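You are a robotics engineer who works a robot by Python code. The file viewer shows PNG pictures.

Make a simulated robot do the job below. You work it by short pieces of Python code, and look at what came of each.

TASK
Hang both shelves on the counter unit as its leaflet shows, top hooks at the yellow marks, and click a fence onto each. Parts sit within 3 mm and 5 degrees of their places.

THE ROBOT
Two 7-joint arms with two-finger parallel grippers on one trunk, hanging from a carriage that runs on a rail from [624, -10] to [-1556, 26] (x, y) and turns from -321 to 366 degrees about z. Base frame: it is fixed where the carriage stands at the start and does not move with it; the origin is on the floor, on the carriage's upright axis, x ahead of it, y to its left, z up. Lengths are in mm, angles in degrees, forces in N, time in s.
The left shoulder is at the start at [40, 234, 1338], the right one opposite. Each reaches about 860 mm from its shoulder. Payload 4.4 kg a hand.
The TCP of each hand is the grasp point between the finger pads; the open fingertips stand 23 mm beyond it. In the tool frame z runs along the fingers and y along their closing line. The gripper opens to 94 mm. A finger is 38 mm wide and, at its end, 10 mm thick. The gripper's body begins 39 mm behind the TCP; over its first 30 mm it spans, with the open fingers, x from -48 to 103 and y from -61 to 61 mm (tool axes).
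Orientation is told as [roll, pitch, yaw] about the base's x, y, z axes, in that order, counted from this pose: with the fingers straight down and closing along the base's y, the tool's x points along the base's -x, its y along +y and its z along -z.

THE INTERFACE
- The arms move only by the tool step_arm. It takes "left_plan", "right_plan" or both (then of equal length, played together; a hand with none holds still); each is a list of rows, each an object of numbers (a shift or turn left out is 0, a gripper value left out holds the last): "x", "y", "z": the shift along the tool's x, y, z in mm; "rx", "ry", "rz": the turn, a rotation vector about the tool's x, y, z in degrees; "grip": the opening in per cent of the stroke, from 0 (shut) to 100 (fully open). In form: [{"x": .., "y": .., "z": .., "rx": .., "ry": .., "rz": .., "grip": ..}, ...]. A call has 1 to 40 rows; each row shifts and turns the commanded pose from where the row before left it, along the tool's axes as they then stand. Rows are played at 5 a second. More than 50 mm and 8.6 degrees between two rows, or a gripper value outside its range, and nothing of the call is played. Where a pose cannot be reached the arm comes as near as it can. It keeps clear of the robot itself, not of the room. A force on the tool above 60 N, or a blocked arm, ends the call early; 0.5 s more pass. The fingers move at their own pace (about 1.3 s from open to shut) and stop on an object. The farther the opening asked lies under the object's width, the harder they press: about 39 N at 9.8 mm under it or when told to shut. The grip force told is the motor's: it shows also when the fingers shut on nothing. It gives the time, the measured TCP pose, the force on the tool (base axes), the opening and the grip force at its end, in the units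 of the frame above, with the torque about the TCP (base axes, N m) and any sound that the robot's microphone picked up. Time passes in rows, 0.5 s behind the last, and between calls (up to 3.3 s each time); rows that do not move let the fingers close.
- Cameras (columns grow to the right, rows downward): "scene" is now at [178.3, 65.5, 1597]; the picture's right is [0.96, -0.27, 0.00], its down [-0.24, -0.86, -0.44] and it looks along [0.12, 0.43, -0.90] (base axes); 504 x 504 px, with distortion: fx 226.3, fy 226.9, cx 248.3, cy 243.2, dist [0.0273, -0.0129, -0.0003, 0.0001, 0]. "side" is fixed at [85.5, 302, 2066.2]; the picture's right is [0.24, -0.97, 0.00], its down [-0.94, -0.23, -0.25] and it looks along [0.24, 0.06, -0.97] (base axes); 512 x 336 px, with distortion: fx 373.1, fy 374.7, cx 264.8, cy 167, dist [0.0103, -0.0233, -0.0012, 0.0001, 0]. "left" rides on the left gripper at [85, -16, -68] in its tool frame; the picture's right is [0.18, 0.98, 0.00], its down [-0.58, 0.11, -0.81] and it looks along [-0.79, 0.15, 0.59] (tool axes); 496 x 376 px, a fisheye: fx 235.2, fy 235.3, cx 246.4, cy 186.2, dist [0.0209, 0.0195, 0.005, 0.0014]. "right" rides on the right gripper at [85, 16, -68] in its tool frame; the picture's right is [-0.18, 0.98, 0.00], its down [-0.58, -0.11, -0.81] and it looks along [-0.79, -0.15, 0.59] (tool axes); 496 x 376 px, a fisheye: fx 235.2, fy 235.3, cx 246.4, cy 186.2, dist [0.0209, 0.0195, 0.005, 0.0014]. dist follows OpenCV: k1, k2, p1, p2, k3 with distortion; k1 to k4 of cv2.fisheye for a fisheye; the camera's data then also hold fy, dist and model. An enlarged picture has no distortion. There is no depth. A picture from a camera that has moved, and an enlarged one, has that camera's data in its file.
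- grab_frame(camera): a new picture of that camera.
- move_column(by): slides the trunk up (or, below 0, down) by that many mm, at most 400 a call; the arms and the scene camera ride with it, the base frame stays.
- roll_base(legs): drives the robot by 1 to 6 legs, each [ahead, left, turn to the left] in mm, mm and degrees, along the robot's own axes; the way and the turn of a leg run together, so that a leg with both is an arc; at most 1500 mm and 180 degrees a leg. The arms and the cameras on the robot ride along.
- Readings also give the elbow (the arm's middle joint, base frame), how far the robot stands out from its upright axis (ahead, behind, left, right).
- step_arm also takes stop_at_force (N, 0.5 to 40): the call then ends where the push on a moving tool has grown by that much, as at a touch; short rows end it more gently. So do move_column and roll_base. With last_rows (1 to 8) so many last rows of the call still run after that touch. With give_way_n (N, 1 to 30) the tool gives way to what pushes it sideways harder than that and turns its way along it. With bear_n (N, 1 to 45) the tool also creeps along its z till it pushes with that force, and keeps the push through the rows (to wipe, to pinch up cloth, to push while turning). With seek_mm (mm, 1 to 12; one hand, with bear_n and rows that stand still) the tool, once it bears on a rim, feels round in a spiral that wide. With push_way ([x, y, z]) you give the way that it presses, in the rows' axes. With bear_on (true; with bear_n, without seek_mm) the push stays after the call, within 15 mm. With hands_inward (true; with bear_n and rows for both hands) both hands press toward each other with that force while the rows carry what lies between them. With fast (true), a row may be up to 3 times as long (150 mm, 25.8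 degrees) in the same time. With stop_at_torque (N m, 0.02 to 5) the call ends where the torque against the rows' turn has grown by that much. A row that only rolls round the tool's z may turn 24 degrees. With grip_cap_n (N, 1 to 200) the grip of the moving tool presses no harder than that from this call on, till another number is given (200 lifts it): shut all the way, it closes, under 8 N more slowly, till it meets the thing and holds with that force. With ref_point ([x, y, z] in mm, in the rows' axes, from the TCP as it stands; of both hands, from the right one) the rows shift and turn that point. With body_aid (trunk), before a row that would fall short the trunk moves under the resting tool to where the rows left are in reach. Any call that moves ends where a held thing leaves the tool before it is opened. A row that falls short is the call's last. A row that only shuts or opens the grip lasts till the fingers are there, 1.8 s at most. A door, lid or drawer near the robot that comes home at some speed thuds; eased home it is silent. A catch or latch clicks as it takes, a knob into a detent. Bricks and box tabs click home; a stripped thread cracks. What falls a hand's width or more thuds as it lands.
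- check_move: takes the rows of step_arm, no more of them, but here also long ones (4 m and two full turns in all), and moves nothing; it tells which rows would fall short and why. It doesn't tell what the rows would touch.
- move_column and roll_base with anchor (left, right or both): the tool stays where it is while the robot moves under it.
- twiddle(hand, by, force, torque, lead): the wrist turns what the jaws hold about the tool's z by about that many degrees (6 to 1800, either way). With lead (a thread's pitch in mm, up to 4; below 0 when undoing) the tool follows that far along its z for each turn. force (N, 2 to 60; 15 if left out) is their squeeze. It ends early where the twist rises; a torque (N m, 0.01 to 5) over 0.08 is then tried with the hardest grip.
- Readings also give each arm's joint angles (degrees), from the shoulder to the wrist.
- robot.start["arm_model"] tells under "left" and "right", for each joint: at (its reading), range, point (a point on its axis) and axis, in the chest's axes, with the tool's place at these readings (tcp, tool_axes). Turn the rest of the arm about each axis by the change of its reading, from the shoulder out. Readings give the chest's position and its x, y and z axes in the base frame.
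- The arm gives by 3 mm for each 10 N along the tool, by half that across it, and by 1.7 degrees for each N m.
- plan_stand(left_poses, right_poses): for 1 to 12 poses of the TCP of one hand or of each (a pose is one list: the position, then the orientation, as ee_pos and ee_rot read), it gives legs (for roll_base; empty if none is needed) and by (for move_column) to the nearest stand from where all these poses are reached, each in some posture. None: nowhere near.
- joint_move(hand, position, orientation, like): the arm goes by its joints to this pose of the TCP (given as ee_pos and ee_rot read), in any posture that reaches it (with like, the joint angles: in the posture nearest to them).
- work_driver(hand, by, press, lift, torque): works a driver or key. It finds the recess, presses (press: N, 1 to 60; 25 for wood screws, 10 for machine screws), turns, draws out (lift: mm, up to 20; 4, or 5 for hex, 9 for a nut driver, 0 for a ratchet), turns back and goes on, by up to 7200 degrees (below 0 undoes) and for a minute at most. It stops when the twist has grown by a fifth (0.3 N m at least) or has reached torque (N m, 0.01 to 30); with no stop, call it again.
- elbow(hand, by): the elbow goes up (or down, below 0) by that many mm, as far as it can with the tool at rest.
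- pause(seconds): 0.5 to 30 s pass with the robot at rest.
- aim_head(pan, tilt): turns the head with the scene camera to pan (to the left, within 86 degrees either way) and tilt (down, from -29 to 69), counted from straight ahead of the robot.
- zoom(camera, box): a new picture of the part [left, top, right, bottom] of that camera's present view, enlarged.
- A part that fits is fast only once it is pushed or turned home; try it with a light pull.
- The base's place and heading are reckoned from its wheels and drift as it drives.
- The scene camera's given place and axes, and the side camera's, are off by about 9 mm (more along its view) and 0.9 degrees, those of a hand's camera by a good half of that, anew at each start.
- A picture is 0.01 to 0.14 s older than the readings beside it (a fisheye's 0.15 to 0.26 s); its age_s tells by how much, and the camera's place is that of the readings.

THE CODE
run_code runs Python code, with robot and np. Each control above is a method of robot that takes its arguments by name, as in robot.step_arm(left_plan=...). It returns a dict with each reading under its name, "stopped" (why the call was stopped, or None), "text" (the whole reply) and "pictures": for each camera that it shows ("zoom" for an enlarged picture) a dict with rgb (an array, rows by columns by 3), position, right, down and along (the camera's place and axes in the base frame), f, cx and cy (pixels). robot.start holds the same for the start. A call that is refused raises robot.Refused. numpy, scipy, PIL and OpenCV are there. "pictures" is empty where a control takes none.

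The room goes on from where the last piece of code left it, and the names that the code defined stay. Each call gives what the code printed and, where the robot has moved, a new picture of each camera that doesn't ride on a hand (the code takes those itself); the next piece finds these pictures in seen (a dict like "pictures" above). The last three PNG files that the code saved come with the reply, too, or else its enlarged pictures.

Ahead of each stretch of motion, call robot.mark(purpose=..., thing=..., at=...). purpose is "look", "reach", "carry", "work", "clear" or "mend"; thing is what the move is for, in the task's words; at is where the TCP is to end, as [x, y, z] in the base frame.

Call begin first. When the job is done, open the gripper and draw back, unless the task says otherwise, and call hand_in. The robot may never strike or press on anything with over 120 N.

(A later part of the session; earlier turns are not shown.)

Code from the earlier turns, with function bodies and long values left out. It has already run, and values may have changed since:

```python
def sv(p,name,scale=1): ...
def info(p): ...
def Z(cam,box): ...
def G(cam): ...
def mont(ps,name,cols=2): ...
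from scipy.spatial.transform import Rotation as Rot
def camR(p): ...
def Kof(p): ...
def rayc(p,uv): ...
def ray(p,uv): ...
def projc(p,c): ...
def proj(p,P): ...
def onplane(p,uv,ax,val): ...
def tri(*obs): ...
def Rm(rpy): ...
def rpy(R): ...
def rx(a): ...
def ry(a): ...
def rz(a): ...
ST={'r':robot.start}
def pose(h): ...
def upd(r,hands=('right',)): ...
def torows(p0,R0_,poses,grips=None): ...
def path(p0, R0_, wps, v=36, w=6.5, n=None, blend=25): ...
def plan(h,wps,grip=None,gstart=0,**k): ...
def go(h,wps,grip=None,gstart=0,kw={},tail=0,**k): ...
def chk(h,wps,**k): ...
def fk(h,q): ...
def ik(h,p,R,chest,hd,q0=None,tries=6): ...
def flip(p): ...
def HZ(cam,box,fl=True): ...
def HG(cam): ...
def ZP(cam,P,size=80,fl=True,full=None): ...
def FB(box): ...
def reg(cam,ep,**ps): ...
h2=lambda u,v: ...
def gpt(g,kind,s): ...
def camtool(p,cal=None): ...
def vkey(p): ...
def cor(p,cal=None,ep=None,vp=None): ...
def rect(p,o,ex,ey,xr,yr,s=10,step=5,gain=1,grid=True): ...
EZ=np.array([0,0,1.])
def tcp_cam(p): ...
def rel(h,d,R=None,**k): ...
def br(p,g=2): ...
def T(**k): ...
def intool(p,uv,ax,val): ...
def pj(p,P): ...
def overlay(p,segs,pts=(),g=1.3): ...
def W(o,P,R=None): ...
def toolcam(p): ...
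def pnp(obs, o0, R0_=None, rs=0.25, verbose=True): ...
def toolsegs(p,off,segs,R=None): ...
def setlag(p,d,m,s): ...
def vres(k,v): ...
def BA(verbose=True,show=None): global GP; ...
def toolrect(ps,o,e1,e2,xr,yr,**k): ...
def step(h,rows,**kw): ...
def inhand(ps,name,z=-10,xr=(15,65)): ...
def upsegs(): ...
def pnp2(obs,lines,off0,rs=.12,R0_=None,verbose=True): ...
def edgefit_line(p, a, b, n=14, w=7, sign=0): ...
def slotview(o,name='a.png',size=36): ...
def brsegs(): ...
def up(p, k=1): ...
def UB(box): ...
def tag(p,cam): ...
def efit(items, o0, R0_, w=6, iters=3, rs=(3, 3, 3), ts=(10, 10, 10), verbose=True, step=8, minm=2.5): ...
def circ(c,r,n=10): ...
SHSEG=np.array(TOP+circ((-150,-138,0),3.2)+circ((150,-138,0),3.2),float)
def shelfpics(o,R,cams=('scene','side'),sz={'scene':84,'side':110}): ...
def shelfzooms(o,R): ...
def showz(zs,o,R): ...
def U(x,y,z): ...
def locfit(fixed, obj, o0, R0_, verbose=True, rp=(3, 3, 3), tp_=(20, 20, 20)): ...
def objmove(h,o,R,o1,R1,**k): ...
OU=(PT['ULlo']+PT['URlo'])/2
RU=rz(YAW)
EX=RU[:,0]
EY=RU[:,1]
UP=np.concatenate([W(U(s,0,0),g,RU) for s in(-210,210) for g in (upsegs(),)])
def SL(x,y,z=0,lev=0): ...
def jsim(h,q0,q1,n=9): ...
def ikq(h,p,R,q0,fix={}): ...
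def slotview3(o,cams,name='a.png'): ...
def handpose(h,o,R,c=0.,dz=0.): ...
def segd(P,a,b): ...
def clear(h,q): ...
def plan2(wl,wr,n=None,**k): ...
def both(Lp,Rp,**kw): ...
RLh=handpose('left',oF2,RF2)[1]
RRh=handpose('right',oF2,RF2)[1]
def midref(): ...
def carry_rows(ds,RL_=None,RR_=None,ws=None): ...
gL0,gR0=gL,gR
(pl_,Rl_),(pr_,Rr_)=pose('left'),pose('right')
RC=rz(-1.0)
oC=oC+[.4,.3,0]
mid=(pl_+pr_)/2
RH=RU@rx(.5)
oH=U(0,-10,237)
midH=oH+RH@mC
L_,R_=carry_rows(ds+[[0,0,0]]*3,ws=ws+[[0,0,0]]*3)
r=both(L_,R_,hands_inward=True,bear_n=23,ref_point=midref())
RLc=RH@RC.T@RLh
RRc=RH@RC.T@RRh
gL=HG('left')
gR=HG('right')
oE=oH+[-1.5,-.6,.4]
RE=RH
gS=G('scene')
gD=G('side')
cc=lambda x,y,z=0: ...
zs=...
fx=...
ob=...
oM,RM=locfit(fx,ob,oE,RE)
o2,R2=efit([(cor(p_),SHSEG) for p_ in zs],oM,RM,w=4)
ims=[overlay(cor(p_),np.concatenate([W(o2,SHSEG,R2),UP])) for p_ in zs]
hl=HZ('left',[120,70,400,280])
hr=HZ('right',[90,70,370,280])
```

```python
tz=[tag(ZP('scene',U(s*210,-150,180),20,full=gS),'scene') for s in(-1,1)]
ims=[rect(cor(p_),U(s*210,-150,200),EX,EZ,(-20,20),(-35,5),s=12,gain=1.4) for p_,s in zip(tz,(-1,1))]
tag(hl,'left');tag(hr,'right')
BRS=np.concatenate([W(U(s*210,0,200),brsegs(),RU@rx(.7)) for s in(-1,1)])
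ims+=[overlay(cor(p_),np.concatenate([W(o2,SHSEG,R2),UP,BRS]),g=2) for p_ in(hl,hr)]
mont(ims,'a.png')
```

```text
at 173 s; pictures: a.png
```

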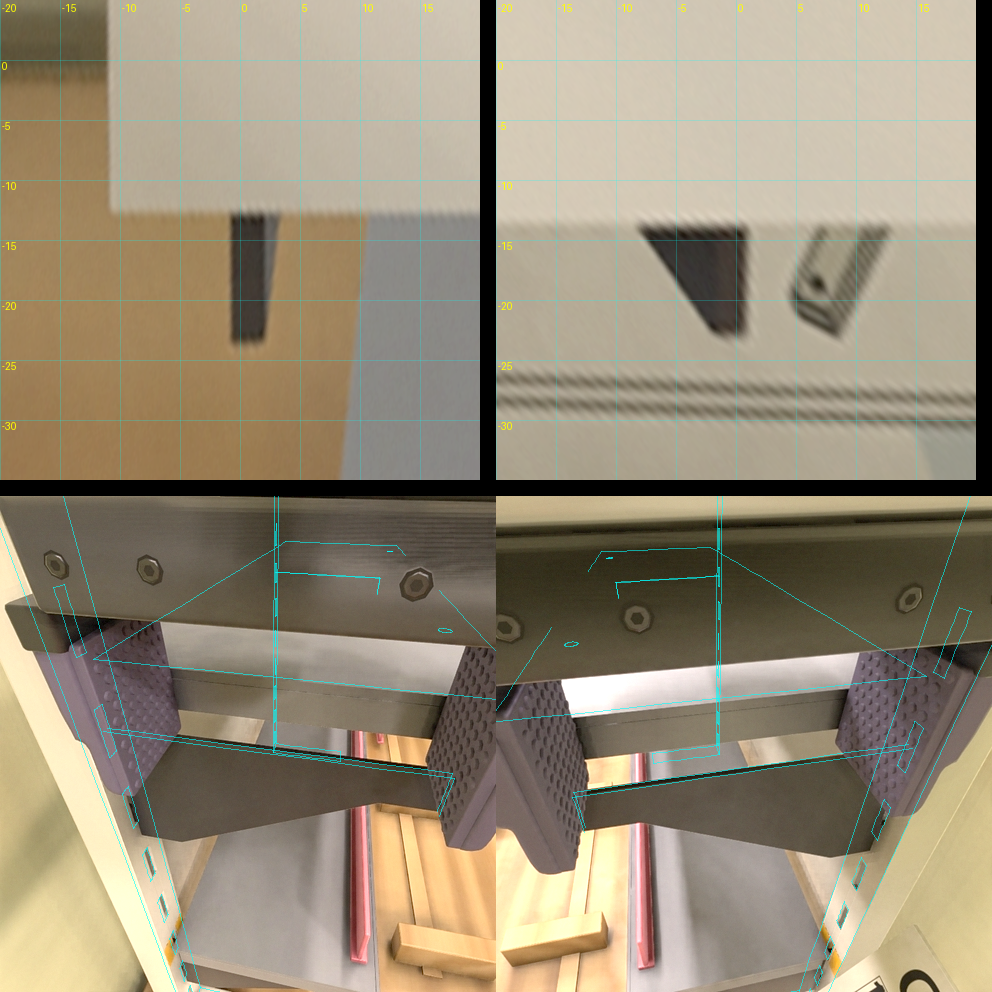

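```python
oM=(oM+o2)/2;RM=RU@Rot.from_euler('xyz',[.52,-.19,-.23],degrees=True).as_matrix()
def shelfmove(o,R,o1,R1,fr,tail=3):
    global RLc,RRc
    m=(pose('left')[0]+pose('right')[0])/2;D=R1@R.T;d=o1+D@(m-o)-m;w=Rot.from_matrix(D).as_rotvec(degrees=True)
    fr=np.array(fr,float)/sum(fr)
    L,Rr=carry_rows([d*k for k in fr]+[[0,0,0]]*tail,RLc,RRc,ws=[w*k for k in fr]+[[0,0,0]]*tail)
    print('d',d,'w',w,'expect',o1+D@(pose('left')[0]-o),o1+D@(pose('right')[0]-o))
    RLc=D@RLc;RRc=D@RRc
    return L,Rr
oT=U(0,-2.8,223);RT=RU@rx(.55)
L_,R_=shelfmove(oM,RM,oT,RT,[1,2,2,2,1])
robot.mark(purpose='carry',thing='second shelf',at=[410.,590.,1137.])
r=both(L_,R_,hands_inward=True,bear_n=23,ref_point=midref())
print(r['left_mean force'],r['right_mean force'])
def hovz(oE,RE):
    gS=G('scene');gD=G('side');cc=lambda x,y,z=0:oE+RE@[x,y,z];dz=(1157-oE[2])
    return [tag(ZP('scene',cc(-200,5,15+dz*.6),56,full=gS),'scene'),tag(ZP('scene',cc(200,5,15+dz*.6),46,full=gS),'scene'),tag(ZP('scene',cc(-185,-145),56,full=gS),'scene'),tag(ZP('scene',cc(185,-145),42,full=gS),'scene'),
    tag(ZP('side',cc(-200,5,20+dz*.6),60,full=gD),'side'),tag(ZP('side',cc(200,5,20+dz*.6),60,full=gD),'side'),tag(ZP('side',cc(-185,-145),60,full=gD),'side'),tag(ZP('side',cc(185,-145),60,full=gD),'side')]
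def ufit(zs,oE,RE):
    o_,R_2=efit([(cor(p_),SHSEG) for p_ in zs],oE,RE,w=8,iters=4)
    print('unit frame',RU.T@(o_-OU),Rot.from_matrix(RU.T@R_2).as_euler('xyz',degrees=True))
    ims=[overlay(cor(p_),np.concatenate([W(o_,SHSEG,R_2),UP])) for p_ in zs]
    mont(ims[:4],'a.png');mont(ims[4:],'b.png');return o_,R_2
zs=hovz(oT,RT);o3,R3=ufit(zs,oT,RT)
```

```text
d [  0.76   8.78 -17.13] w [0.03 0.19 0.23] expect [ -63.47  601.02 1135.86] [ 410.68  590.63 1137.08]
stopped: None t 174.7
left pos [-63.8, 600.5, 1135.0] rot [0.4, -3.4, -1.2] F [-21.0, 0.3, -3.7] T [-0.03, 0.15, -0.51] gap 94.2 0.1 
   q [90.5, 9.0, -99.0, 68.9, 95.5, -79.0, -38.8] elbow [-310.7, 380.0, 1341.7]
right pos [410.9, 590.3, 1139.5] rot [-0.5, -2.9, 178.9] F [23.3, -0.5, -4.0] T [0.07, -0.33, 0.22] gap 94.0 0.1 
   q [66.9, 64.6, -63.9, 85.8, 82.3, -92.4, -63.2] elbow [530.8, 282.4, 1280.0]
  > left joints allow a turn about the tool's z of: [130.0, -210.0]
  > right joints allow a turn about the tool's z of: [230.0, -110.0]
[-22.72, -0.29, -2.75] [22.6, 0.01, -3.08]
fit [ 174.4   673.5  1143.53] rot [ 0.61 -0.17 -1.19] n 456 med px 0.3018874611023795 sd [0.11 0.19 0.29 0.08 0.09 0.06]
unit frame [ -0.04  -3.44 223.33] [ 0.61 -0.17 -0.18]
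at 175 s; pictures: scene, side, a.png, b.png
```

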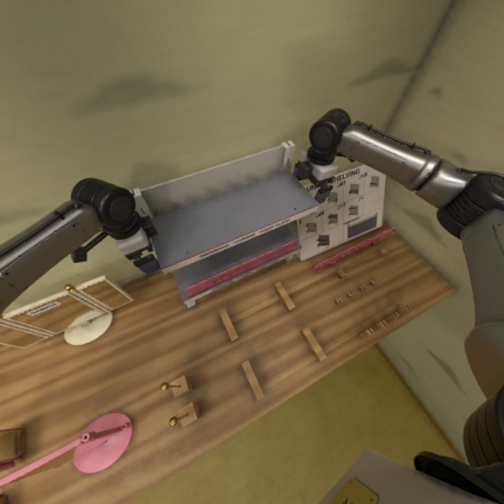

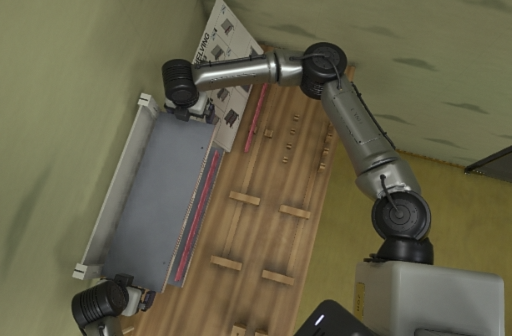

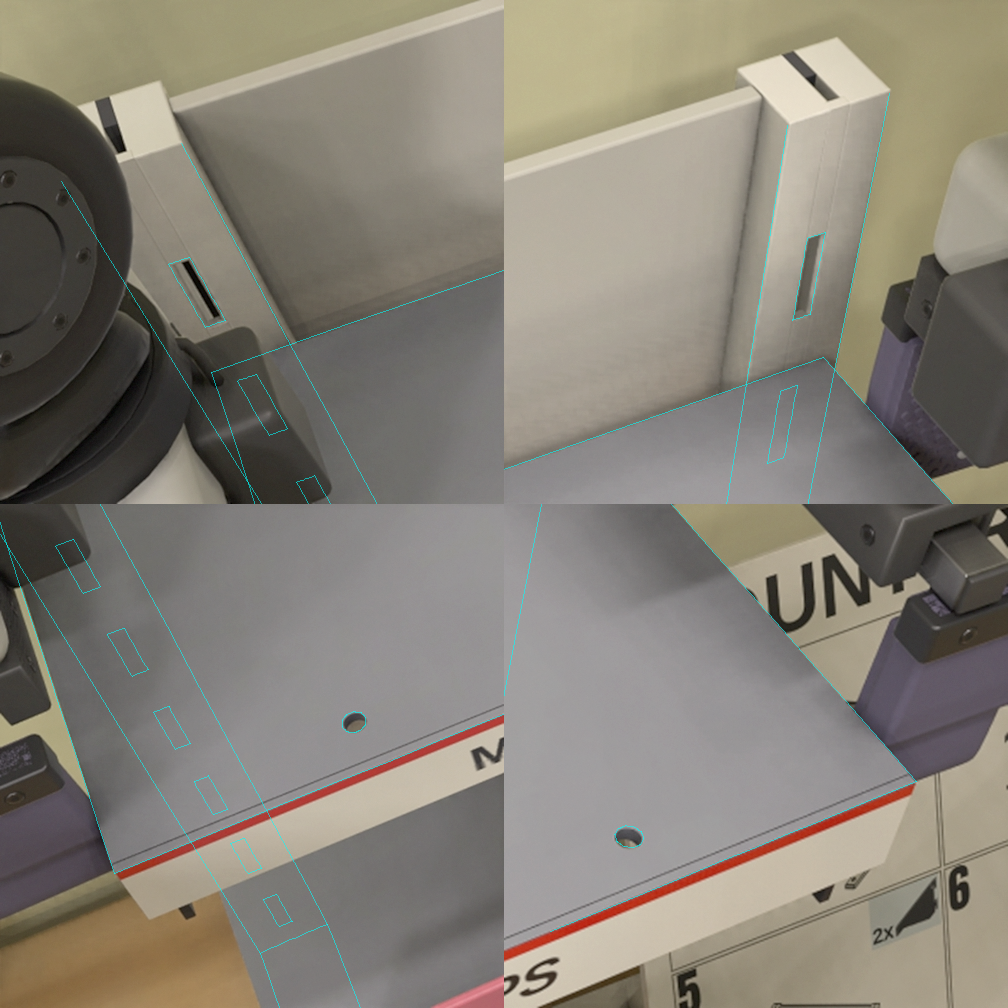

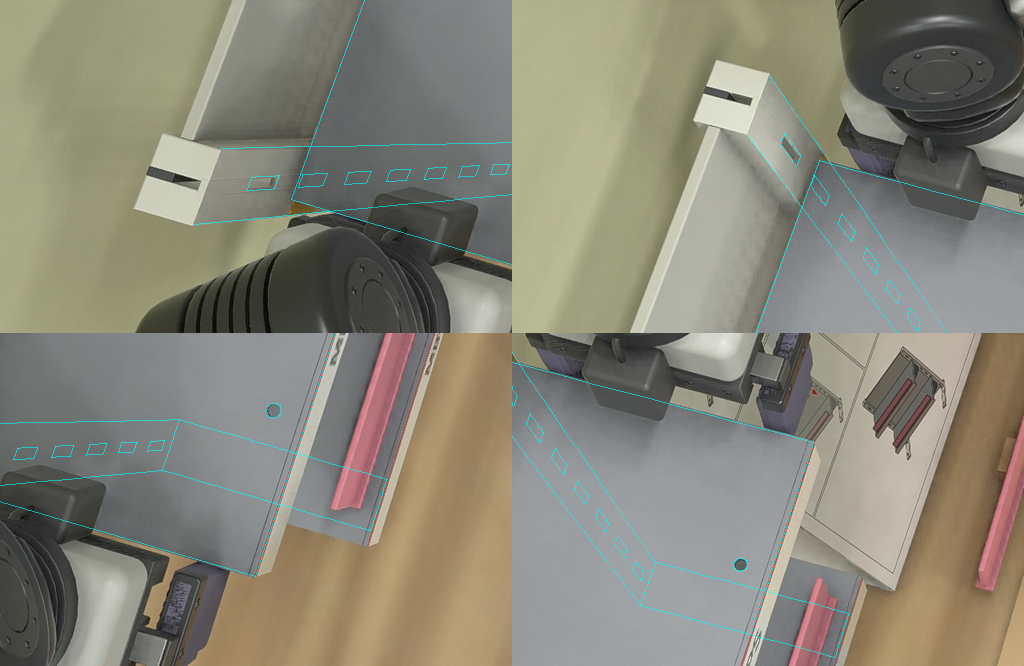

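```python
oT=U(0,-2.2,201.5);RT=RU@rx(.6)
L_,R_=shelfmove(o3,R3,oT,RT,[2,3,3,3,2.5,2,1.5,1.5,1.2,1,1],tail=0)
# put the small sideways correction in the first rows
m=(pose('left')[0]+pose('right')[0])/2
dd=np.array([2,3,3,3,2.5,2,1.5,1.5,1.2,1,1.1]);ds=[[0,0,-k] for k in dd];ws=[[0,0,0] for k in dd]
for i in range(3): ds[i]=list(np.array(ds[i])+EY*1.25/3);ws[i]=[0,.17/3,.2/3]
L_,R_=carry_rows(ds,RLc,RRc,ws=ws)
robot.mark(purpose='carry',thing='second shelf',at=[411.,592.,1119.])
r=both(L_,R_,hands_inward=True,bear_n=23,ref_point=midref(),stop_at_force=5)
zs=hovz(U(0,-2.2,205),RT);o4,R4=ufit(zs,U(0,-2.2,205),RT)
hl=HZ('left',[120,70,400,280]);hr=HZ('right',[90,70,370,280]);mont([br(hl,2),br(hr,2)],'c.png')
```

```text
d [  0.28   1.24 -21.82] w [-0.01  0.17  0.18] expect [ -63.54  601.01 1113.9 ] [ 411.2   592.27 1116.96]
stopped: stopped in row 4 (left hand): the force on the tool changed by as much as was asked; the commanded pose now lies on the row's line, as far along as the tool got t 175.9
left pos [-63.5, 603.3, 1130.6] rot [0.7, -3.2, -1.1] F [-2.8, 0.9, 0.0] T [0.01, 0.08, -0.12] gap 94.2 0.1 
   q [90.1, 8.8, -99.1, 68.5, 94.8, -78.7, -38.7] elbow [-311.3, 379.4, 1338.6]
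right pos [410.4, 594.1, 1132.0] rot [-0.8, -3.2, 179.0] F [2.6, 0.3, -0.2] T [-0.02, -0.02, -0.11] gap 94.0 0.1 
   q [66.2, 64.3, -63.9, 85.0, 82.1, -91.4, -64.0] elbow [529.2, 286.8, 1279.3]
  > left joints allow a turn about the tool's z of: [130.0, -210.0]
  > right joints allow a turn about the tool's z of: [230.0, -100.0]
  > stopped in row 4 (left hand): the force on the tool changed by as much as was asked; the commanded pose now lies on the row's line, as far along as the tool got
fit [ 174.82  673.62 1126.33] rot [ 0.71  0.04 -1.  ] n 475 med px 0.32985828027230646 sd [0.11 0.2  0.3  0.08 0.1  0.06]
unit frame [  0.38  -3.32 206.13] [0.71 0.04 0.01]
at 176 s; pictures: scene, side, a.png, b.png, c.png
```

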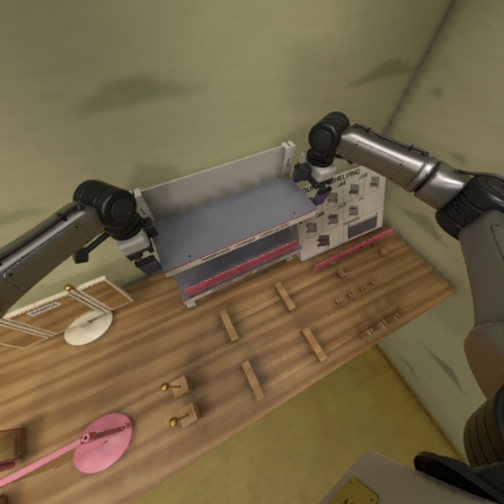

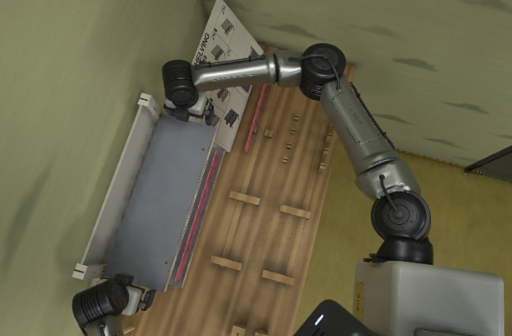

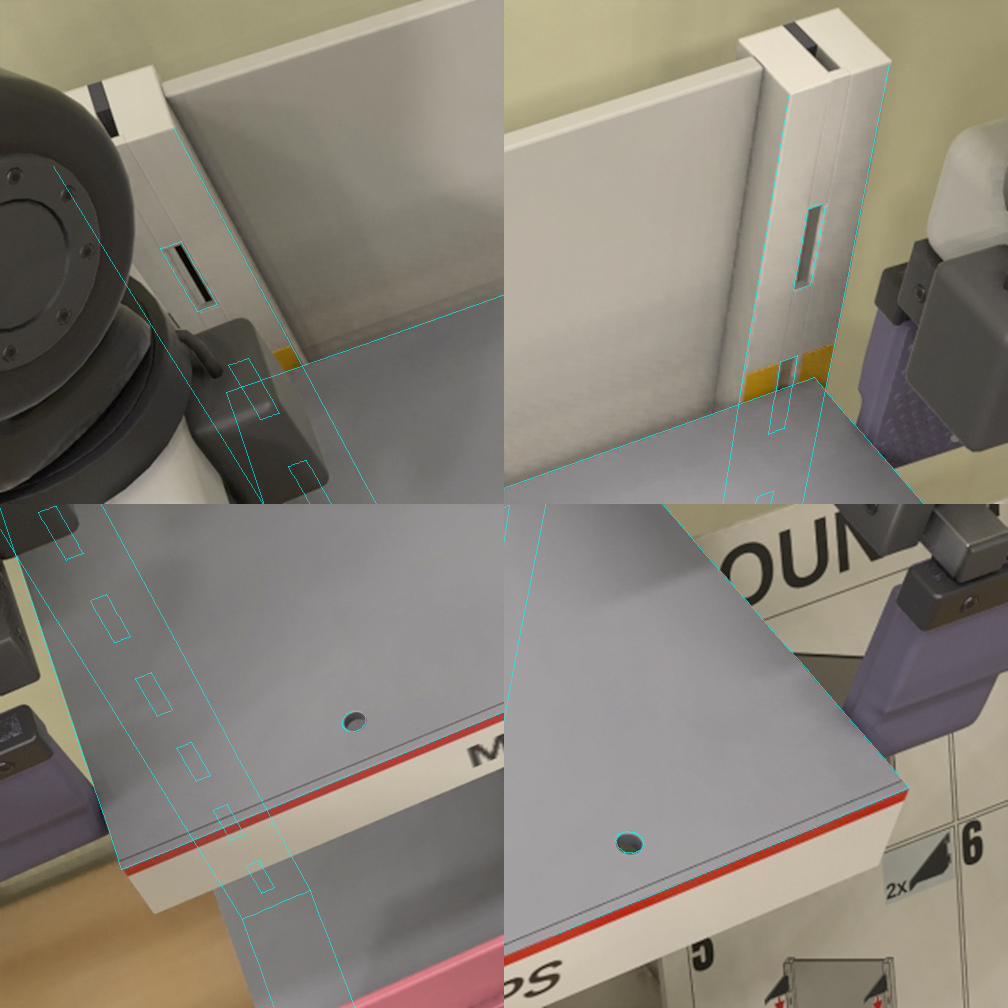

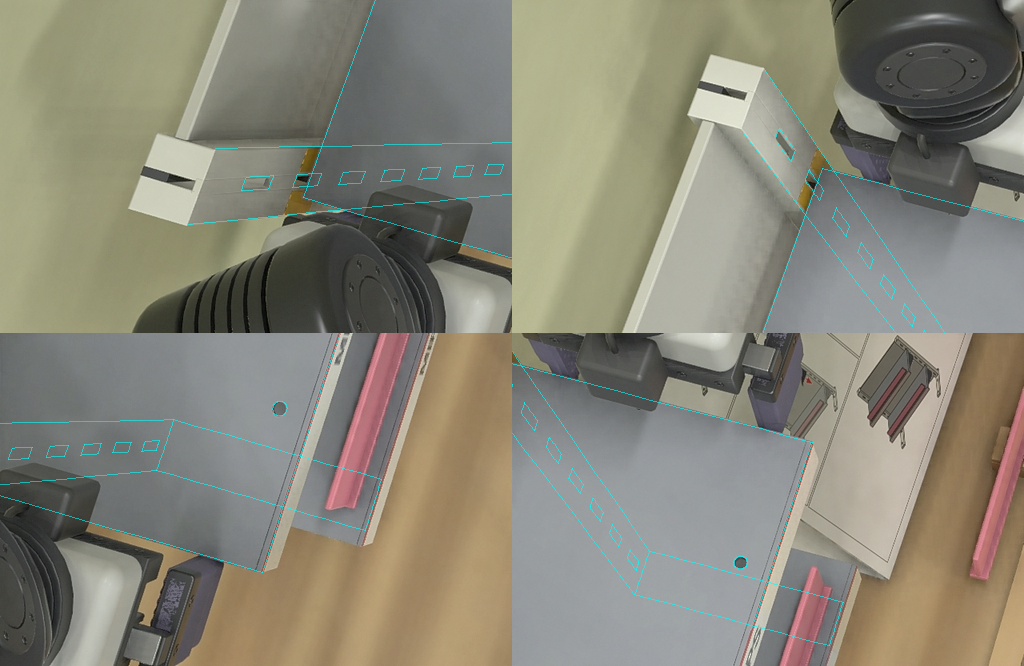

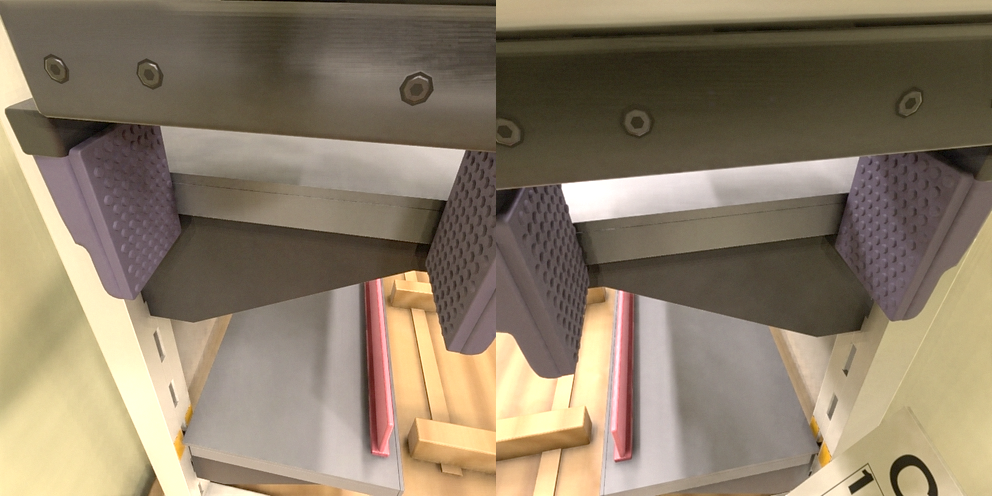

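```python
zs=hovz(U(0,-2.2,205),RT);o4,R4=ufit(zs,U(0,-2.2,205),RT)
hl=HZ('left',[120,70,400,280]);hr=HZ('right',[90,70,370,280]);mont([br(hl,2),br(hr,2)],'c.png')
print([p_.get('age_s') for p_ in zs+[hl,hr]])
print(robot.grab_frame(camera='left')['text'])
```

```text
fit [ 174.82  673.63 1126.31] rot [ 0.71  0.03 -1.01] n 480 med px 0.31766519963575723 sd [0.11 0.2  0.3  0.08 0.1  0.06]
unit frame [  0.38  -3.31 206.11] [0.71 0.03 0.01]
[0.047, 0.047, 0.047, 0.047, 0.046, 0.046, 0.046, 0.046, 0.235, 0.225]
taken
at 176 s; pictures: a.png, b.png, c.png
```

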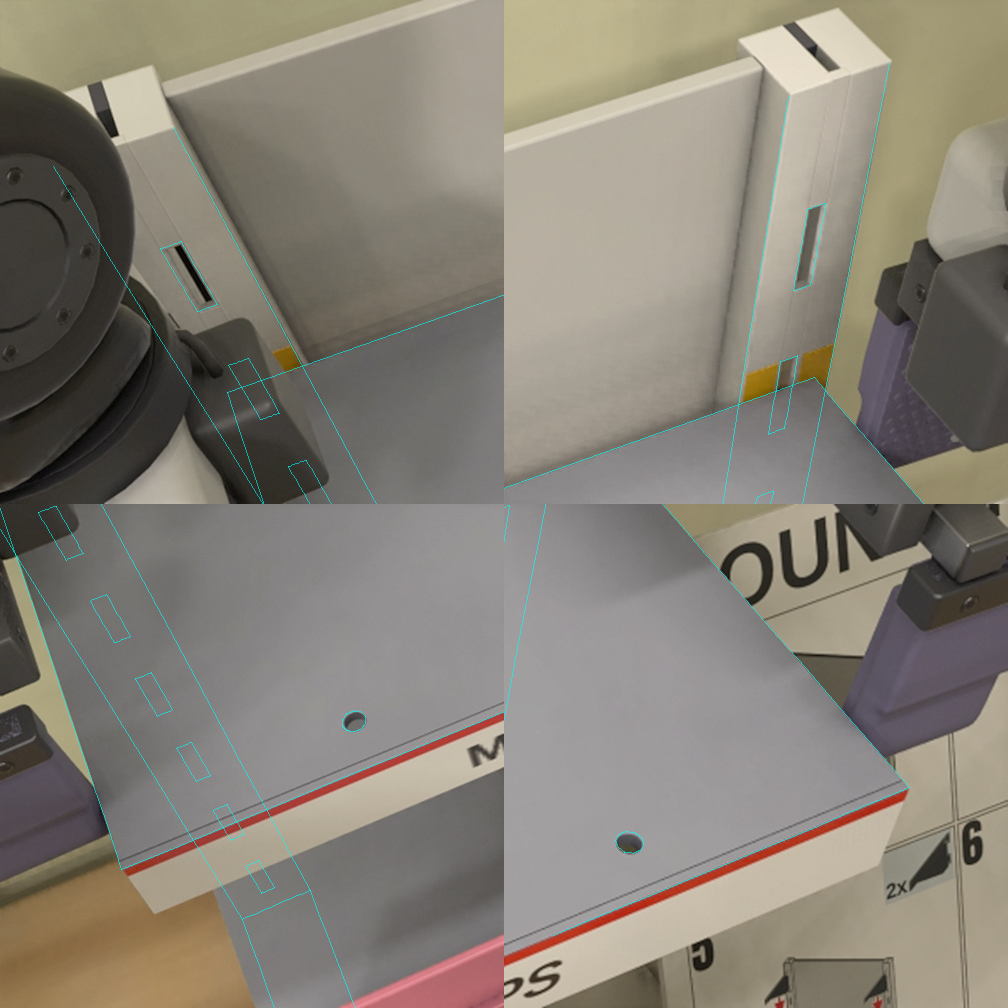

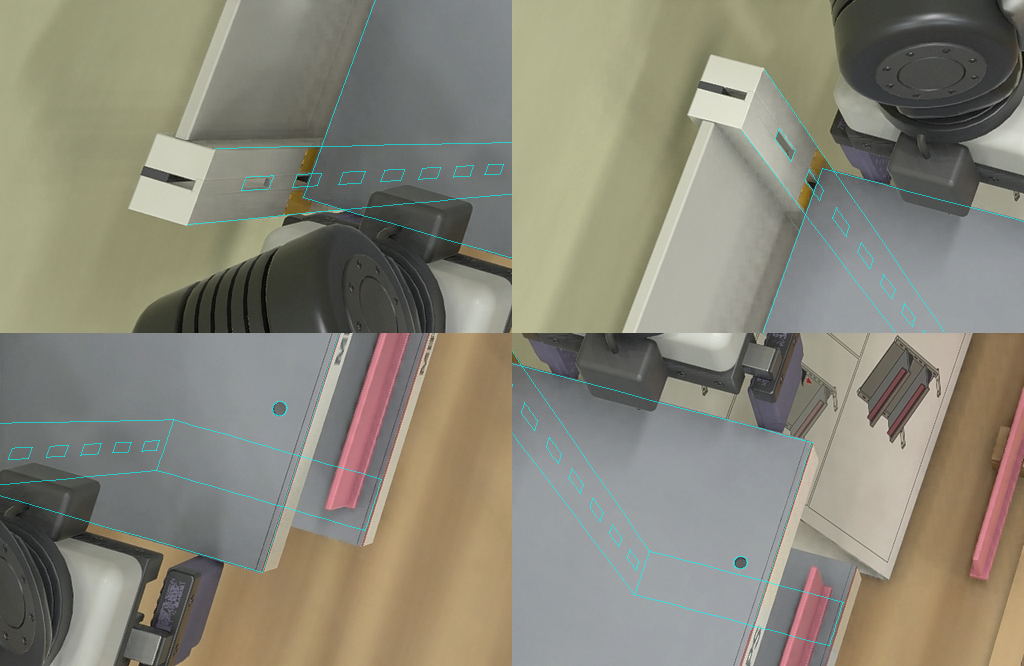

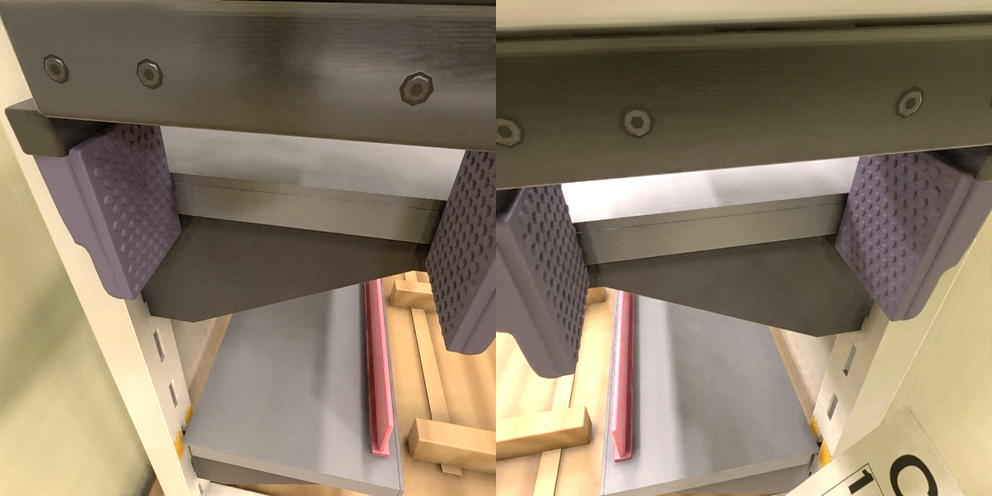

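```python
r=upd(robot.pause(seconds=.6),('left','right'));print(r['left_mean force'],r['right_mean force'])
zs=hovz(U(0,-2.2,205),RT);o4,R4=ufit(zs,U(0,-2.2,205),RT)
hl=HZ('left',[120,70,400,280]);hr=HZ('right',[90,70,370,280]);mont([br(hl,2),br(hr,2)],'c.png')
```

```text
stopped: None t 176.5
left pos [-63.5, 603.1, 1130.5] rot [0.7, -3.1, -0.9] F [-2.5, 0.1, 1.2] T [-0.01, 0.06, -0.1] gap 94.2 0.0 
   q [90.1, 8.8, -99.1, 68.4, 94.9, -78.8, -38.8] elbow [-311.3, 379.4, 1338.6]
right pos [410.5, 594.5, 1131.9] rot [-0.7, -3.3, 179.1] F [2.6, 0.0, 0.5] T [0.0, -0.07, 0.0] gap 94.0 0.0 
   q [66.3, 64.2, -63.9, 84.7, 82.1, -91.5, -64.1] elbow [528.4, 282.0, 1279.0]
[-2.66, -0.06, 0.08] [2.81, 0.19, 0.19]
fit [ 174.66  673.54 1126.25] rot [ 0.72  0.02 -0.99] n 450 med px 0.192595974377597 sd [0.1  0.17 0.26 0.08 0.09 0.05]
unit frame [  0.22  -3.4  206.05] [0.72 0.02 0.02]
at 177 s; pictures: scene, side, a.png, b.png, c.png
```

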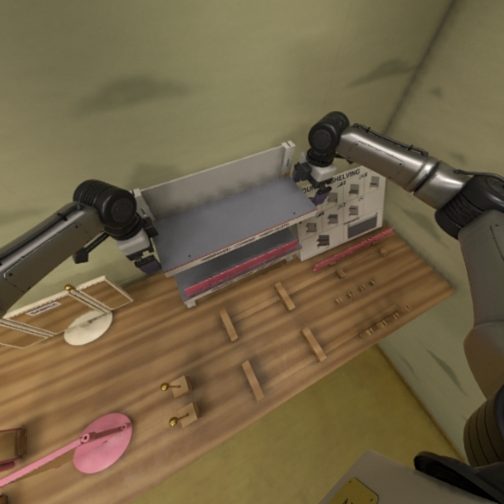

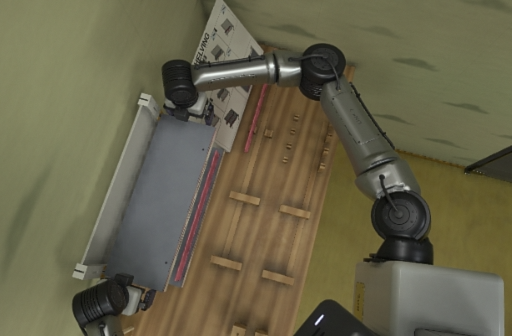

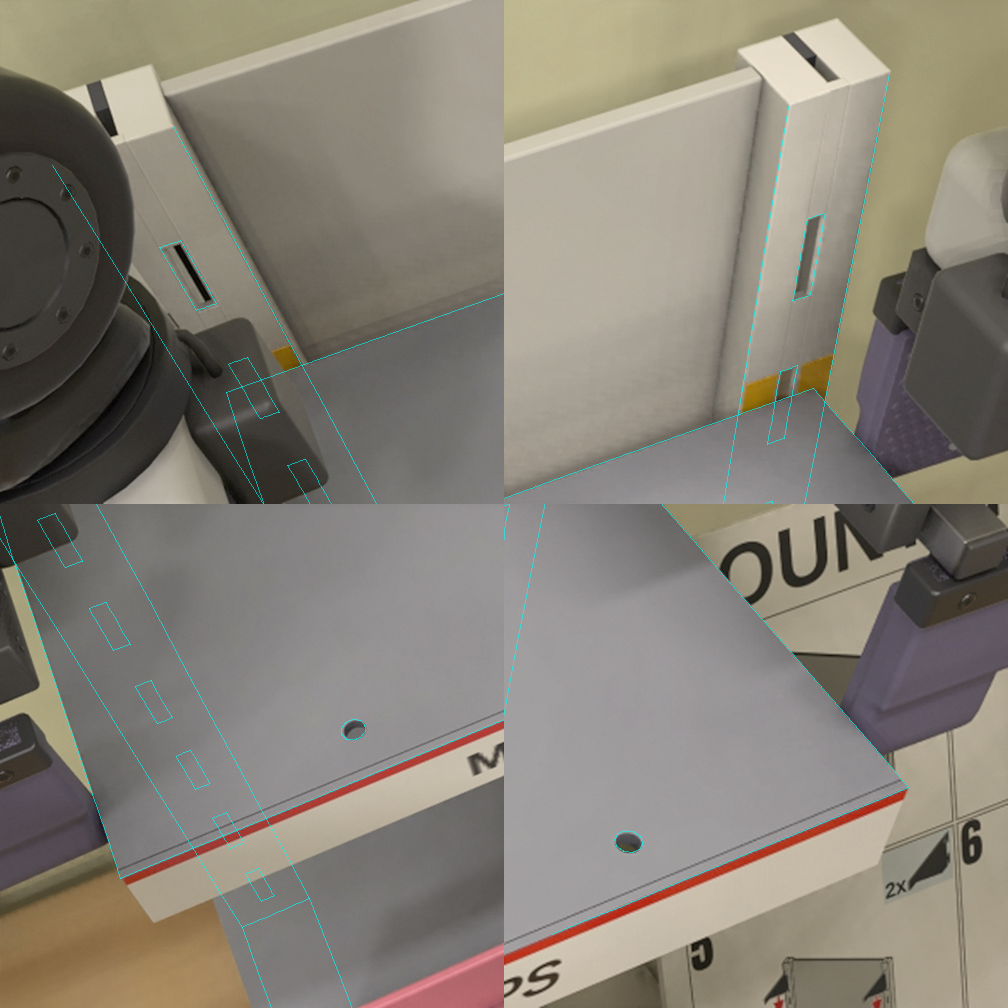

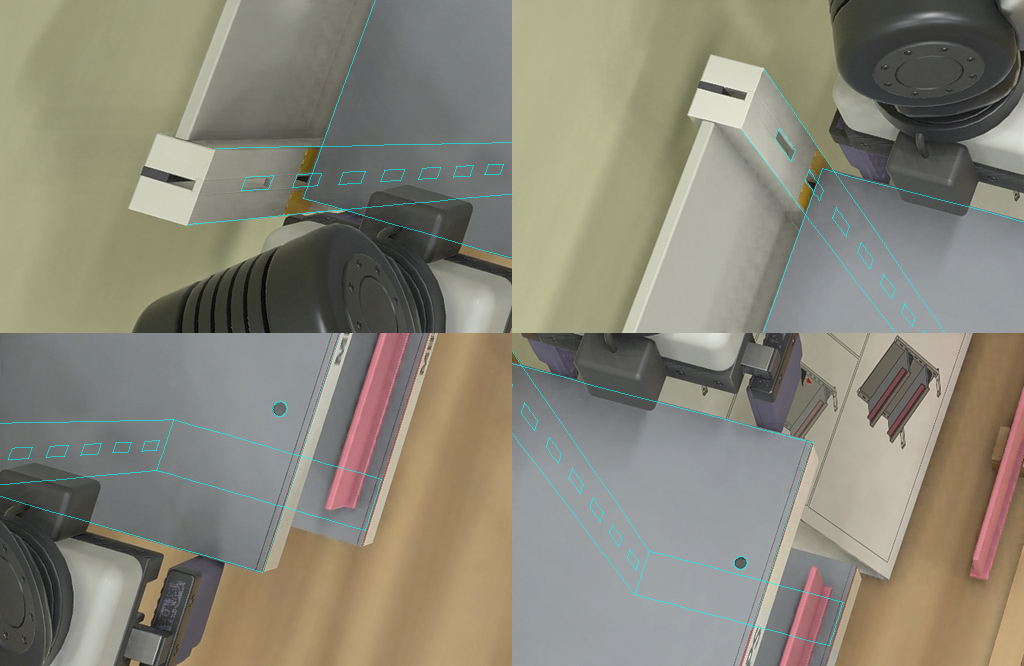

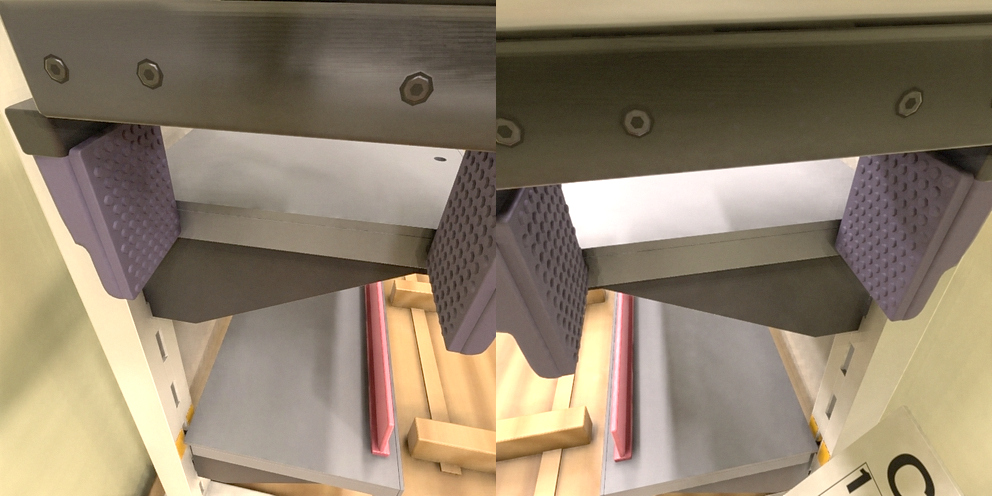

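```python
def gapview(lev,name='a.png'):
    gS=G('scene');gD=G('side');ims=[];out=[]
    for cam,g_,sz in(('scene',gS,26),('side',gD,26)):
        for s in(-1,1):
            p_=tag(ZP(cam,U(s*210,0,lev+8),sz,full=g_),cam);out.append(p_)
            ims.append(rect(cor(p_),U(s*210,0,lev),EX,EZ,(-20,20),(-12,24),s=12,gain=1.3,step=5))
            d_=RU.T@(U(s*210,0,lev)-cor(p_)['position']);print(cam,s,'dz/dy',d_[2]/d_[1],'dx/dy',d_[0]/d_[1])
    mont(ims,name);return out
gv=gapview(200)
```

```text
scene -1 dz/dy -1.0741767446337105 dx/dy -0.13954774139471568
scene 1 dz/dy -1.0741767446337105 dx/dy 0.8023159738005315
side -1 dz/dy -2.5257524481606217 dx/dy -0.3328437704205222
side 1 dz/dy -2.5257524481606213 dx/dy 0.7833454637252397
at 177 s; pictures: a.png
```

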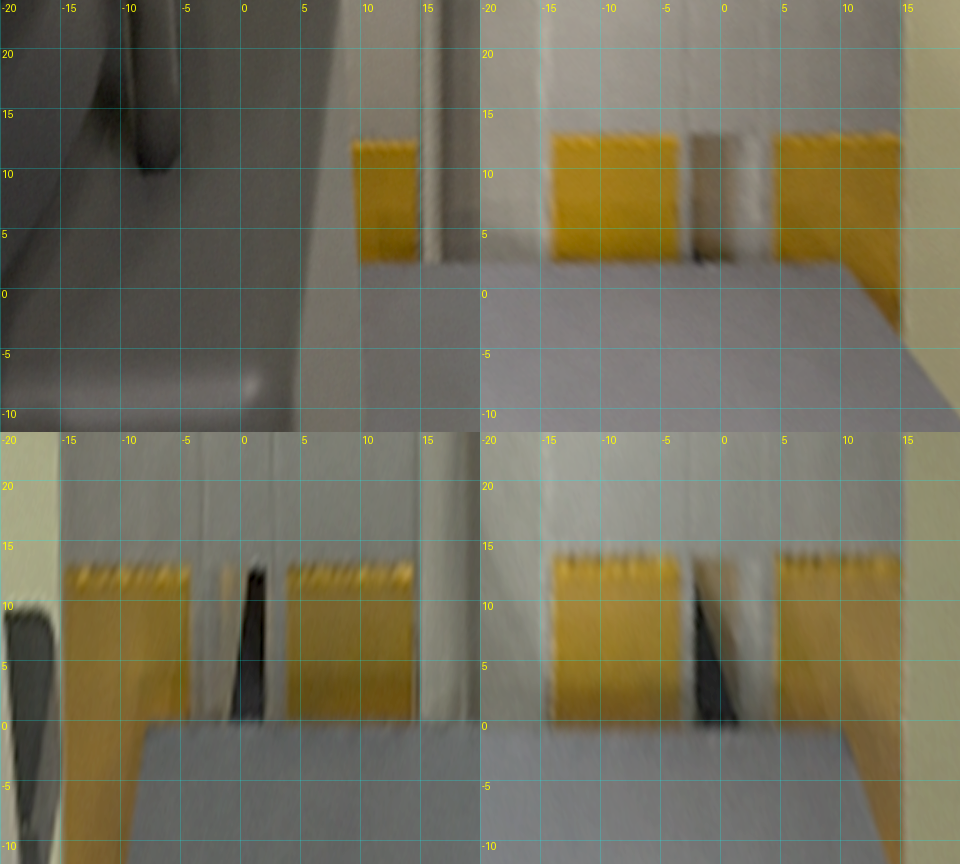

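```python
oS2=U(.4,-2.4,205.1);RS2=RU@rx(.72)
gS=G('scene');gD=G('side')
fz=[tag(ZP('scene',[440,462,825],30,full=gS),'scene'),tag(ZP('scene',[822,455,825],30,full=gS),'scene'),tag(ZP('side',[440,462,825],36,full=gD),'side'),tag(ZP('side',[822,455,825],36,full=gD),'side')]
oFe=np.array([631.4,458.6,839.]);RFe=rz(-1.0)
FSEG=np.array([((-200,s*2,0),(200,s*2,0)) for s in(-1,1)]+[((e*200,-2,0),(e*200,2,0)) for e in(-1,1)]+[((e*200,-2,0),(e*200,-2,-36)) for e in(-1,1)]+[((-200,-6,-36),(200,-6,-36))],float)
mont([overlay(cor(p_),W(oFe,FSEG,RFe)) for p_ in fz],'a.png')
(pl_,Rl_),(pr_,Rr_)=pose('left'),pose('right')
RF_=rz(-1.0)@Rm([0,0,180])
wr=[(pr_+[32,-3,2],Rr_),(oFe+[0,0,55],RF_)]
wl=[(pl_+[-32,0,2],Rl_),(U(-315,-140,290),Rl_)]
print(robot.check_move(right_plan=plan('right',wr+[(oFe+[0,0,-10],RF_)],v=34,blend=20))['text'])
print(robot.check_move(left_plan=plan('left',wl,v=20,blend=20))['text'])
qr=ST['r']['right_joint angles']
for tilt in(0,-6):
    for z_ in(894,829):
        q_,e_=ikq('right',[631.4,458.6,z_],ry(tilt)@RF_,qr);print(tilt,z_,q_.round(),round(e_,1),rpy(ry(tilt)@RF_))
```

```text
every row is in reach
every row is in reach
0 894 [ 37.  74. -71.  63.  93. -55. -96.] 0.0 [  0.   0. 179.]
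0 829 [  31.   65.  -65.   50.   92.  -53. -103.] 0.0 [  0.   0. 179.]
-6 894 [ 39.  75. -74.  67.  84. -54. -88.] 0.0 [ -0.11   6.   178.99]
-6 829 [ 33.  66. -70.  54.  85. -50. -93.] 0.0 [ -0.11   6.   178.99]
at 177 s; pictures: scene, side, a.png
```

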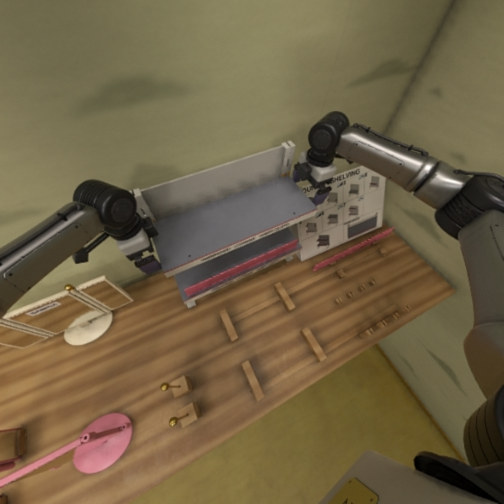

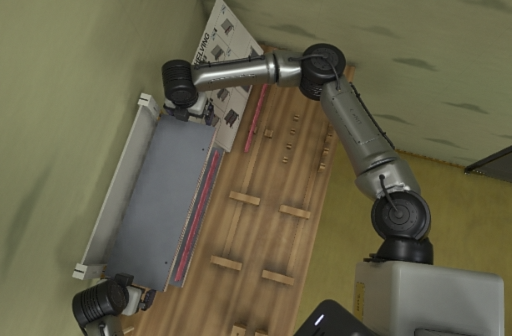

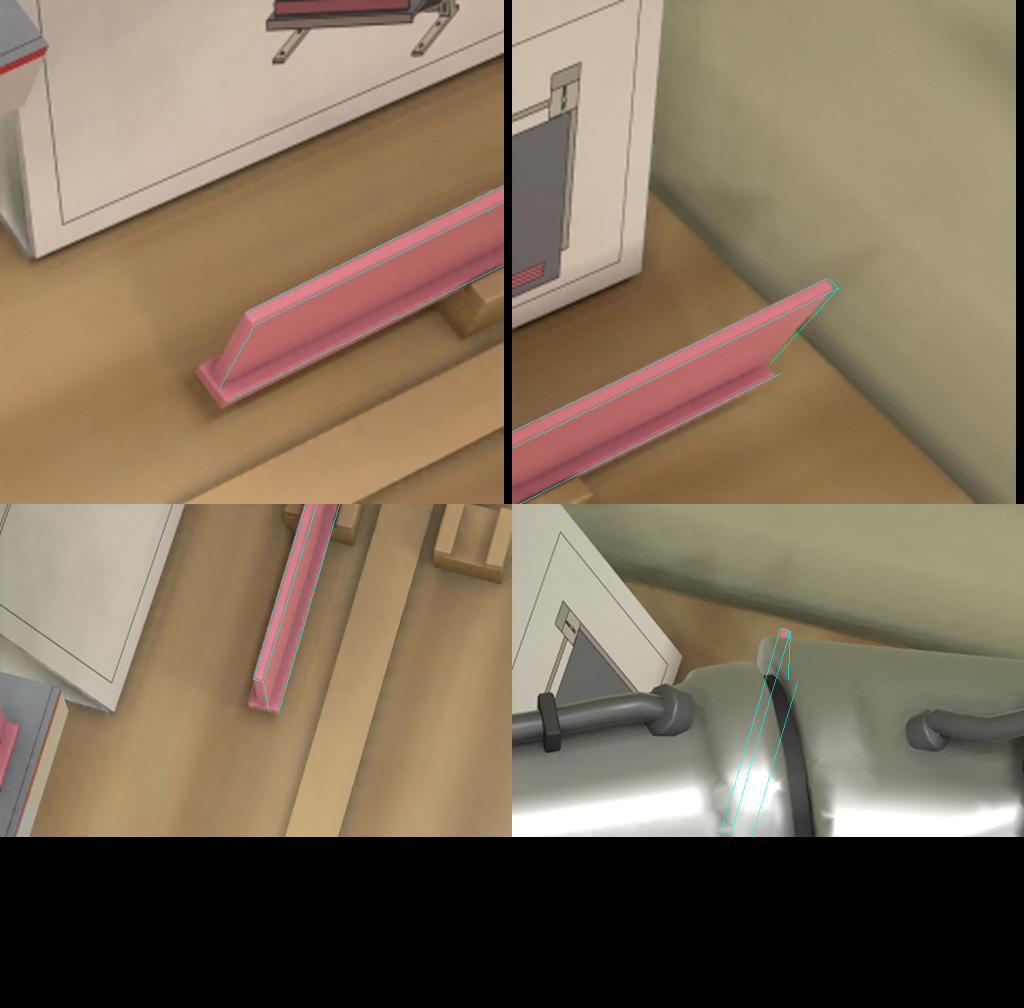

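```python
robot.mark(purpose='clear',thing='second shelf',at=[float(v) for v in pr_+[55,-12,2]])
Lp,Rp=plan2([(pl_+[-30,0,2],Rl_),(U(-315,-140,290),Rl_)],[(pr_+[25,-1,2],Rr_),(pr_+[60,-14,2],Rr_)],v=26,blend=18)
r=both(Lp,Rp)
robot.mark(purpose='reach',thing='second fence',at=[631.4,458.8,829.])
r=go('right',[(np.array([631.4,458.8,890.]),RF_)],grip=32,gstart=0,tail=2,v=36)
gR=HG('right');hr=HZ('right',[110,0,390,260]);mont([gR,br(hr,1.3)],'a.png')
```

```text
stopped: None t 178.6
left pos [-142.3, 542.1, 1209.1] rot [0.7, -3.2, -0.9] F [0.6, -0.4, 0.1] T [0.0, 0.02, 0.0] gap 94.2 0.1 
   q [97.4, 25.6, -96.1, 91.0, 97.8, -83.9, -33.0] elbow [-411.3, 341.9, 1386.0]
right pos [470.1, 581.8, 1134.4] rot [-0.7, -3.4, 179.1] F [-0.3, 0.4, -0.3] T [0.01, 0.01, 0.04] gap 94.0 0.0 
   q [64.7, 69.2, -62.6, 81.9, 83.8, -90.5, -71.7] elbow [548.3, 256.8, 1286.3]
  > left joints allow a turn about the tool's z of: [140.0, -210.0]
  > right joints allow a turn about the tool's z of: [240.0, -100.0]
stopped: None t 181.3
right pos [631.5, 456.7, 888.9] rot [0.1, -0.1, 178.7] F [0.1, -0.5, 0.8] T [-0.01, 0.0, 0.0] gap 29.9 0.1 
   q [36.9, 73.5, -72.0, 62.4, 93.8, -54.1, -96.5] elbow [566.5, 199.3, 1243.0]
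  > right joints allow a turn about the tool's z of: [260.0, -70.0]
at 181 s; pictures: scene, side, a.png
```

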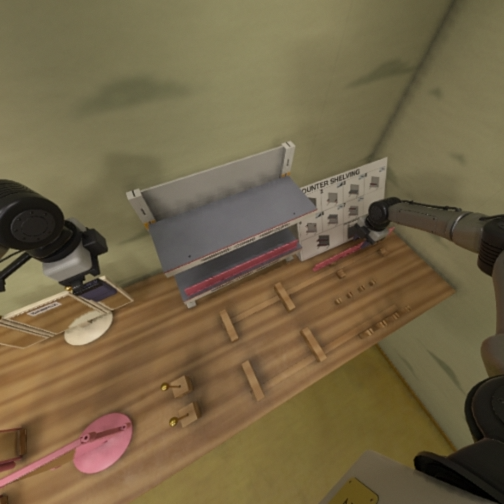

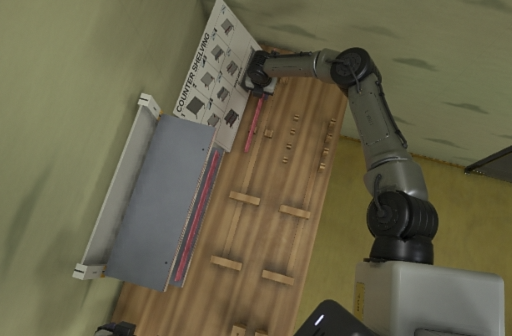

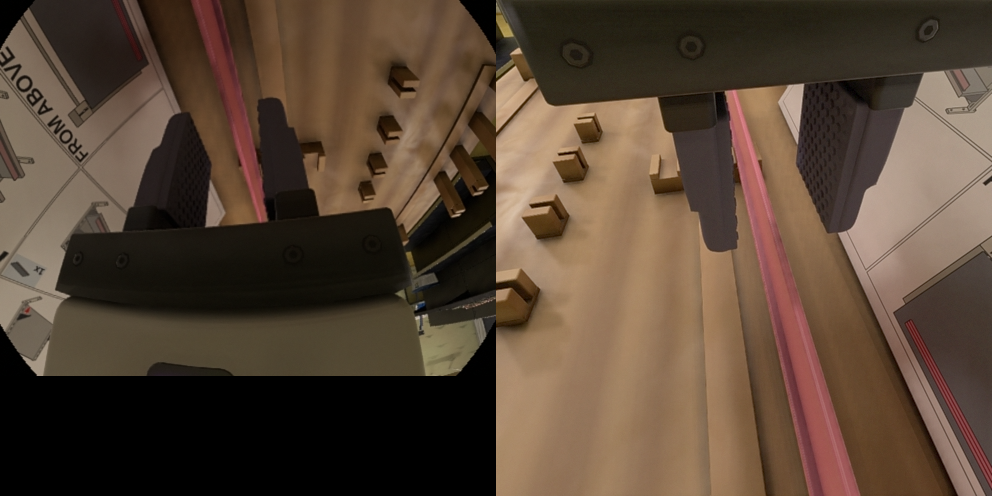

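```python
tag(hr,'right');oFe=np.array([631.4,458.8,839.])
im1=overlay(cor(hr),W(oFe,FSEG,RFe))
im2=rect(cor(hr),oFe,RFe@[1,0,0],RFe@[0,1,0],(-110,70),(-20,20),s=5.5,step=5,gain=1.2)
pr_,Rr_=pose('right')
im3=rect(toolcam(hr),Rr_.T@(oFe-pr_),Rr_.T@RFe@[1,0,0],Rr_.T@RFe@[0,1,0],(-110,70),(-20,20),s=5.5,step=5,gain=1.2)
mont([im2,im3,im1],'a.png',cols=1)
gv=gapview(200,'b.png')
```

```text
scene -1 dz/dy -1.0766684999444749 dx/dy -0.1395752371865398
scene 1 dz/dy -1.0766684999444749 dx/dy 0.8025035293744515
side -1 dz/dy -2.5257524481606217 dx/dy -0.3328437704205222
side 1 dz/dy -2.5257524481606213 dx/dy 0.7833454637252397
at 181 s; pictures: a.png, b.png
```

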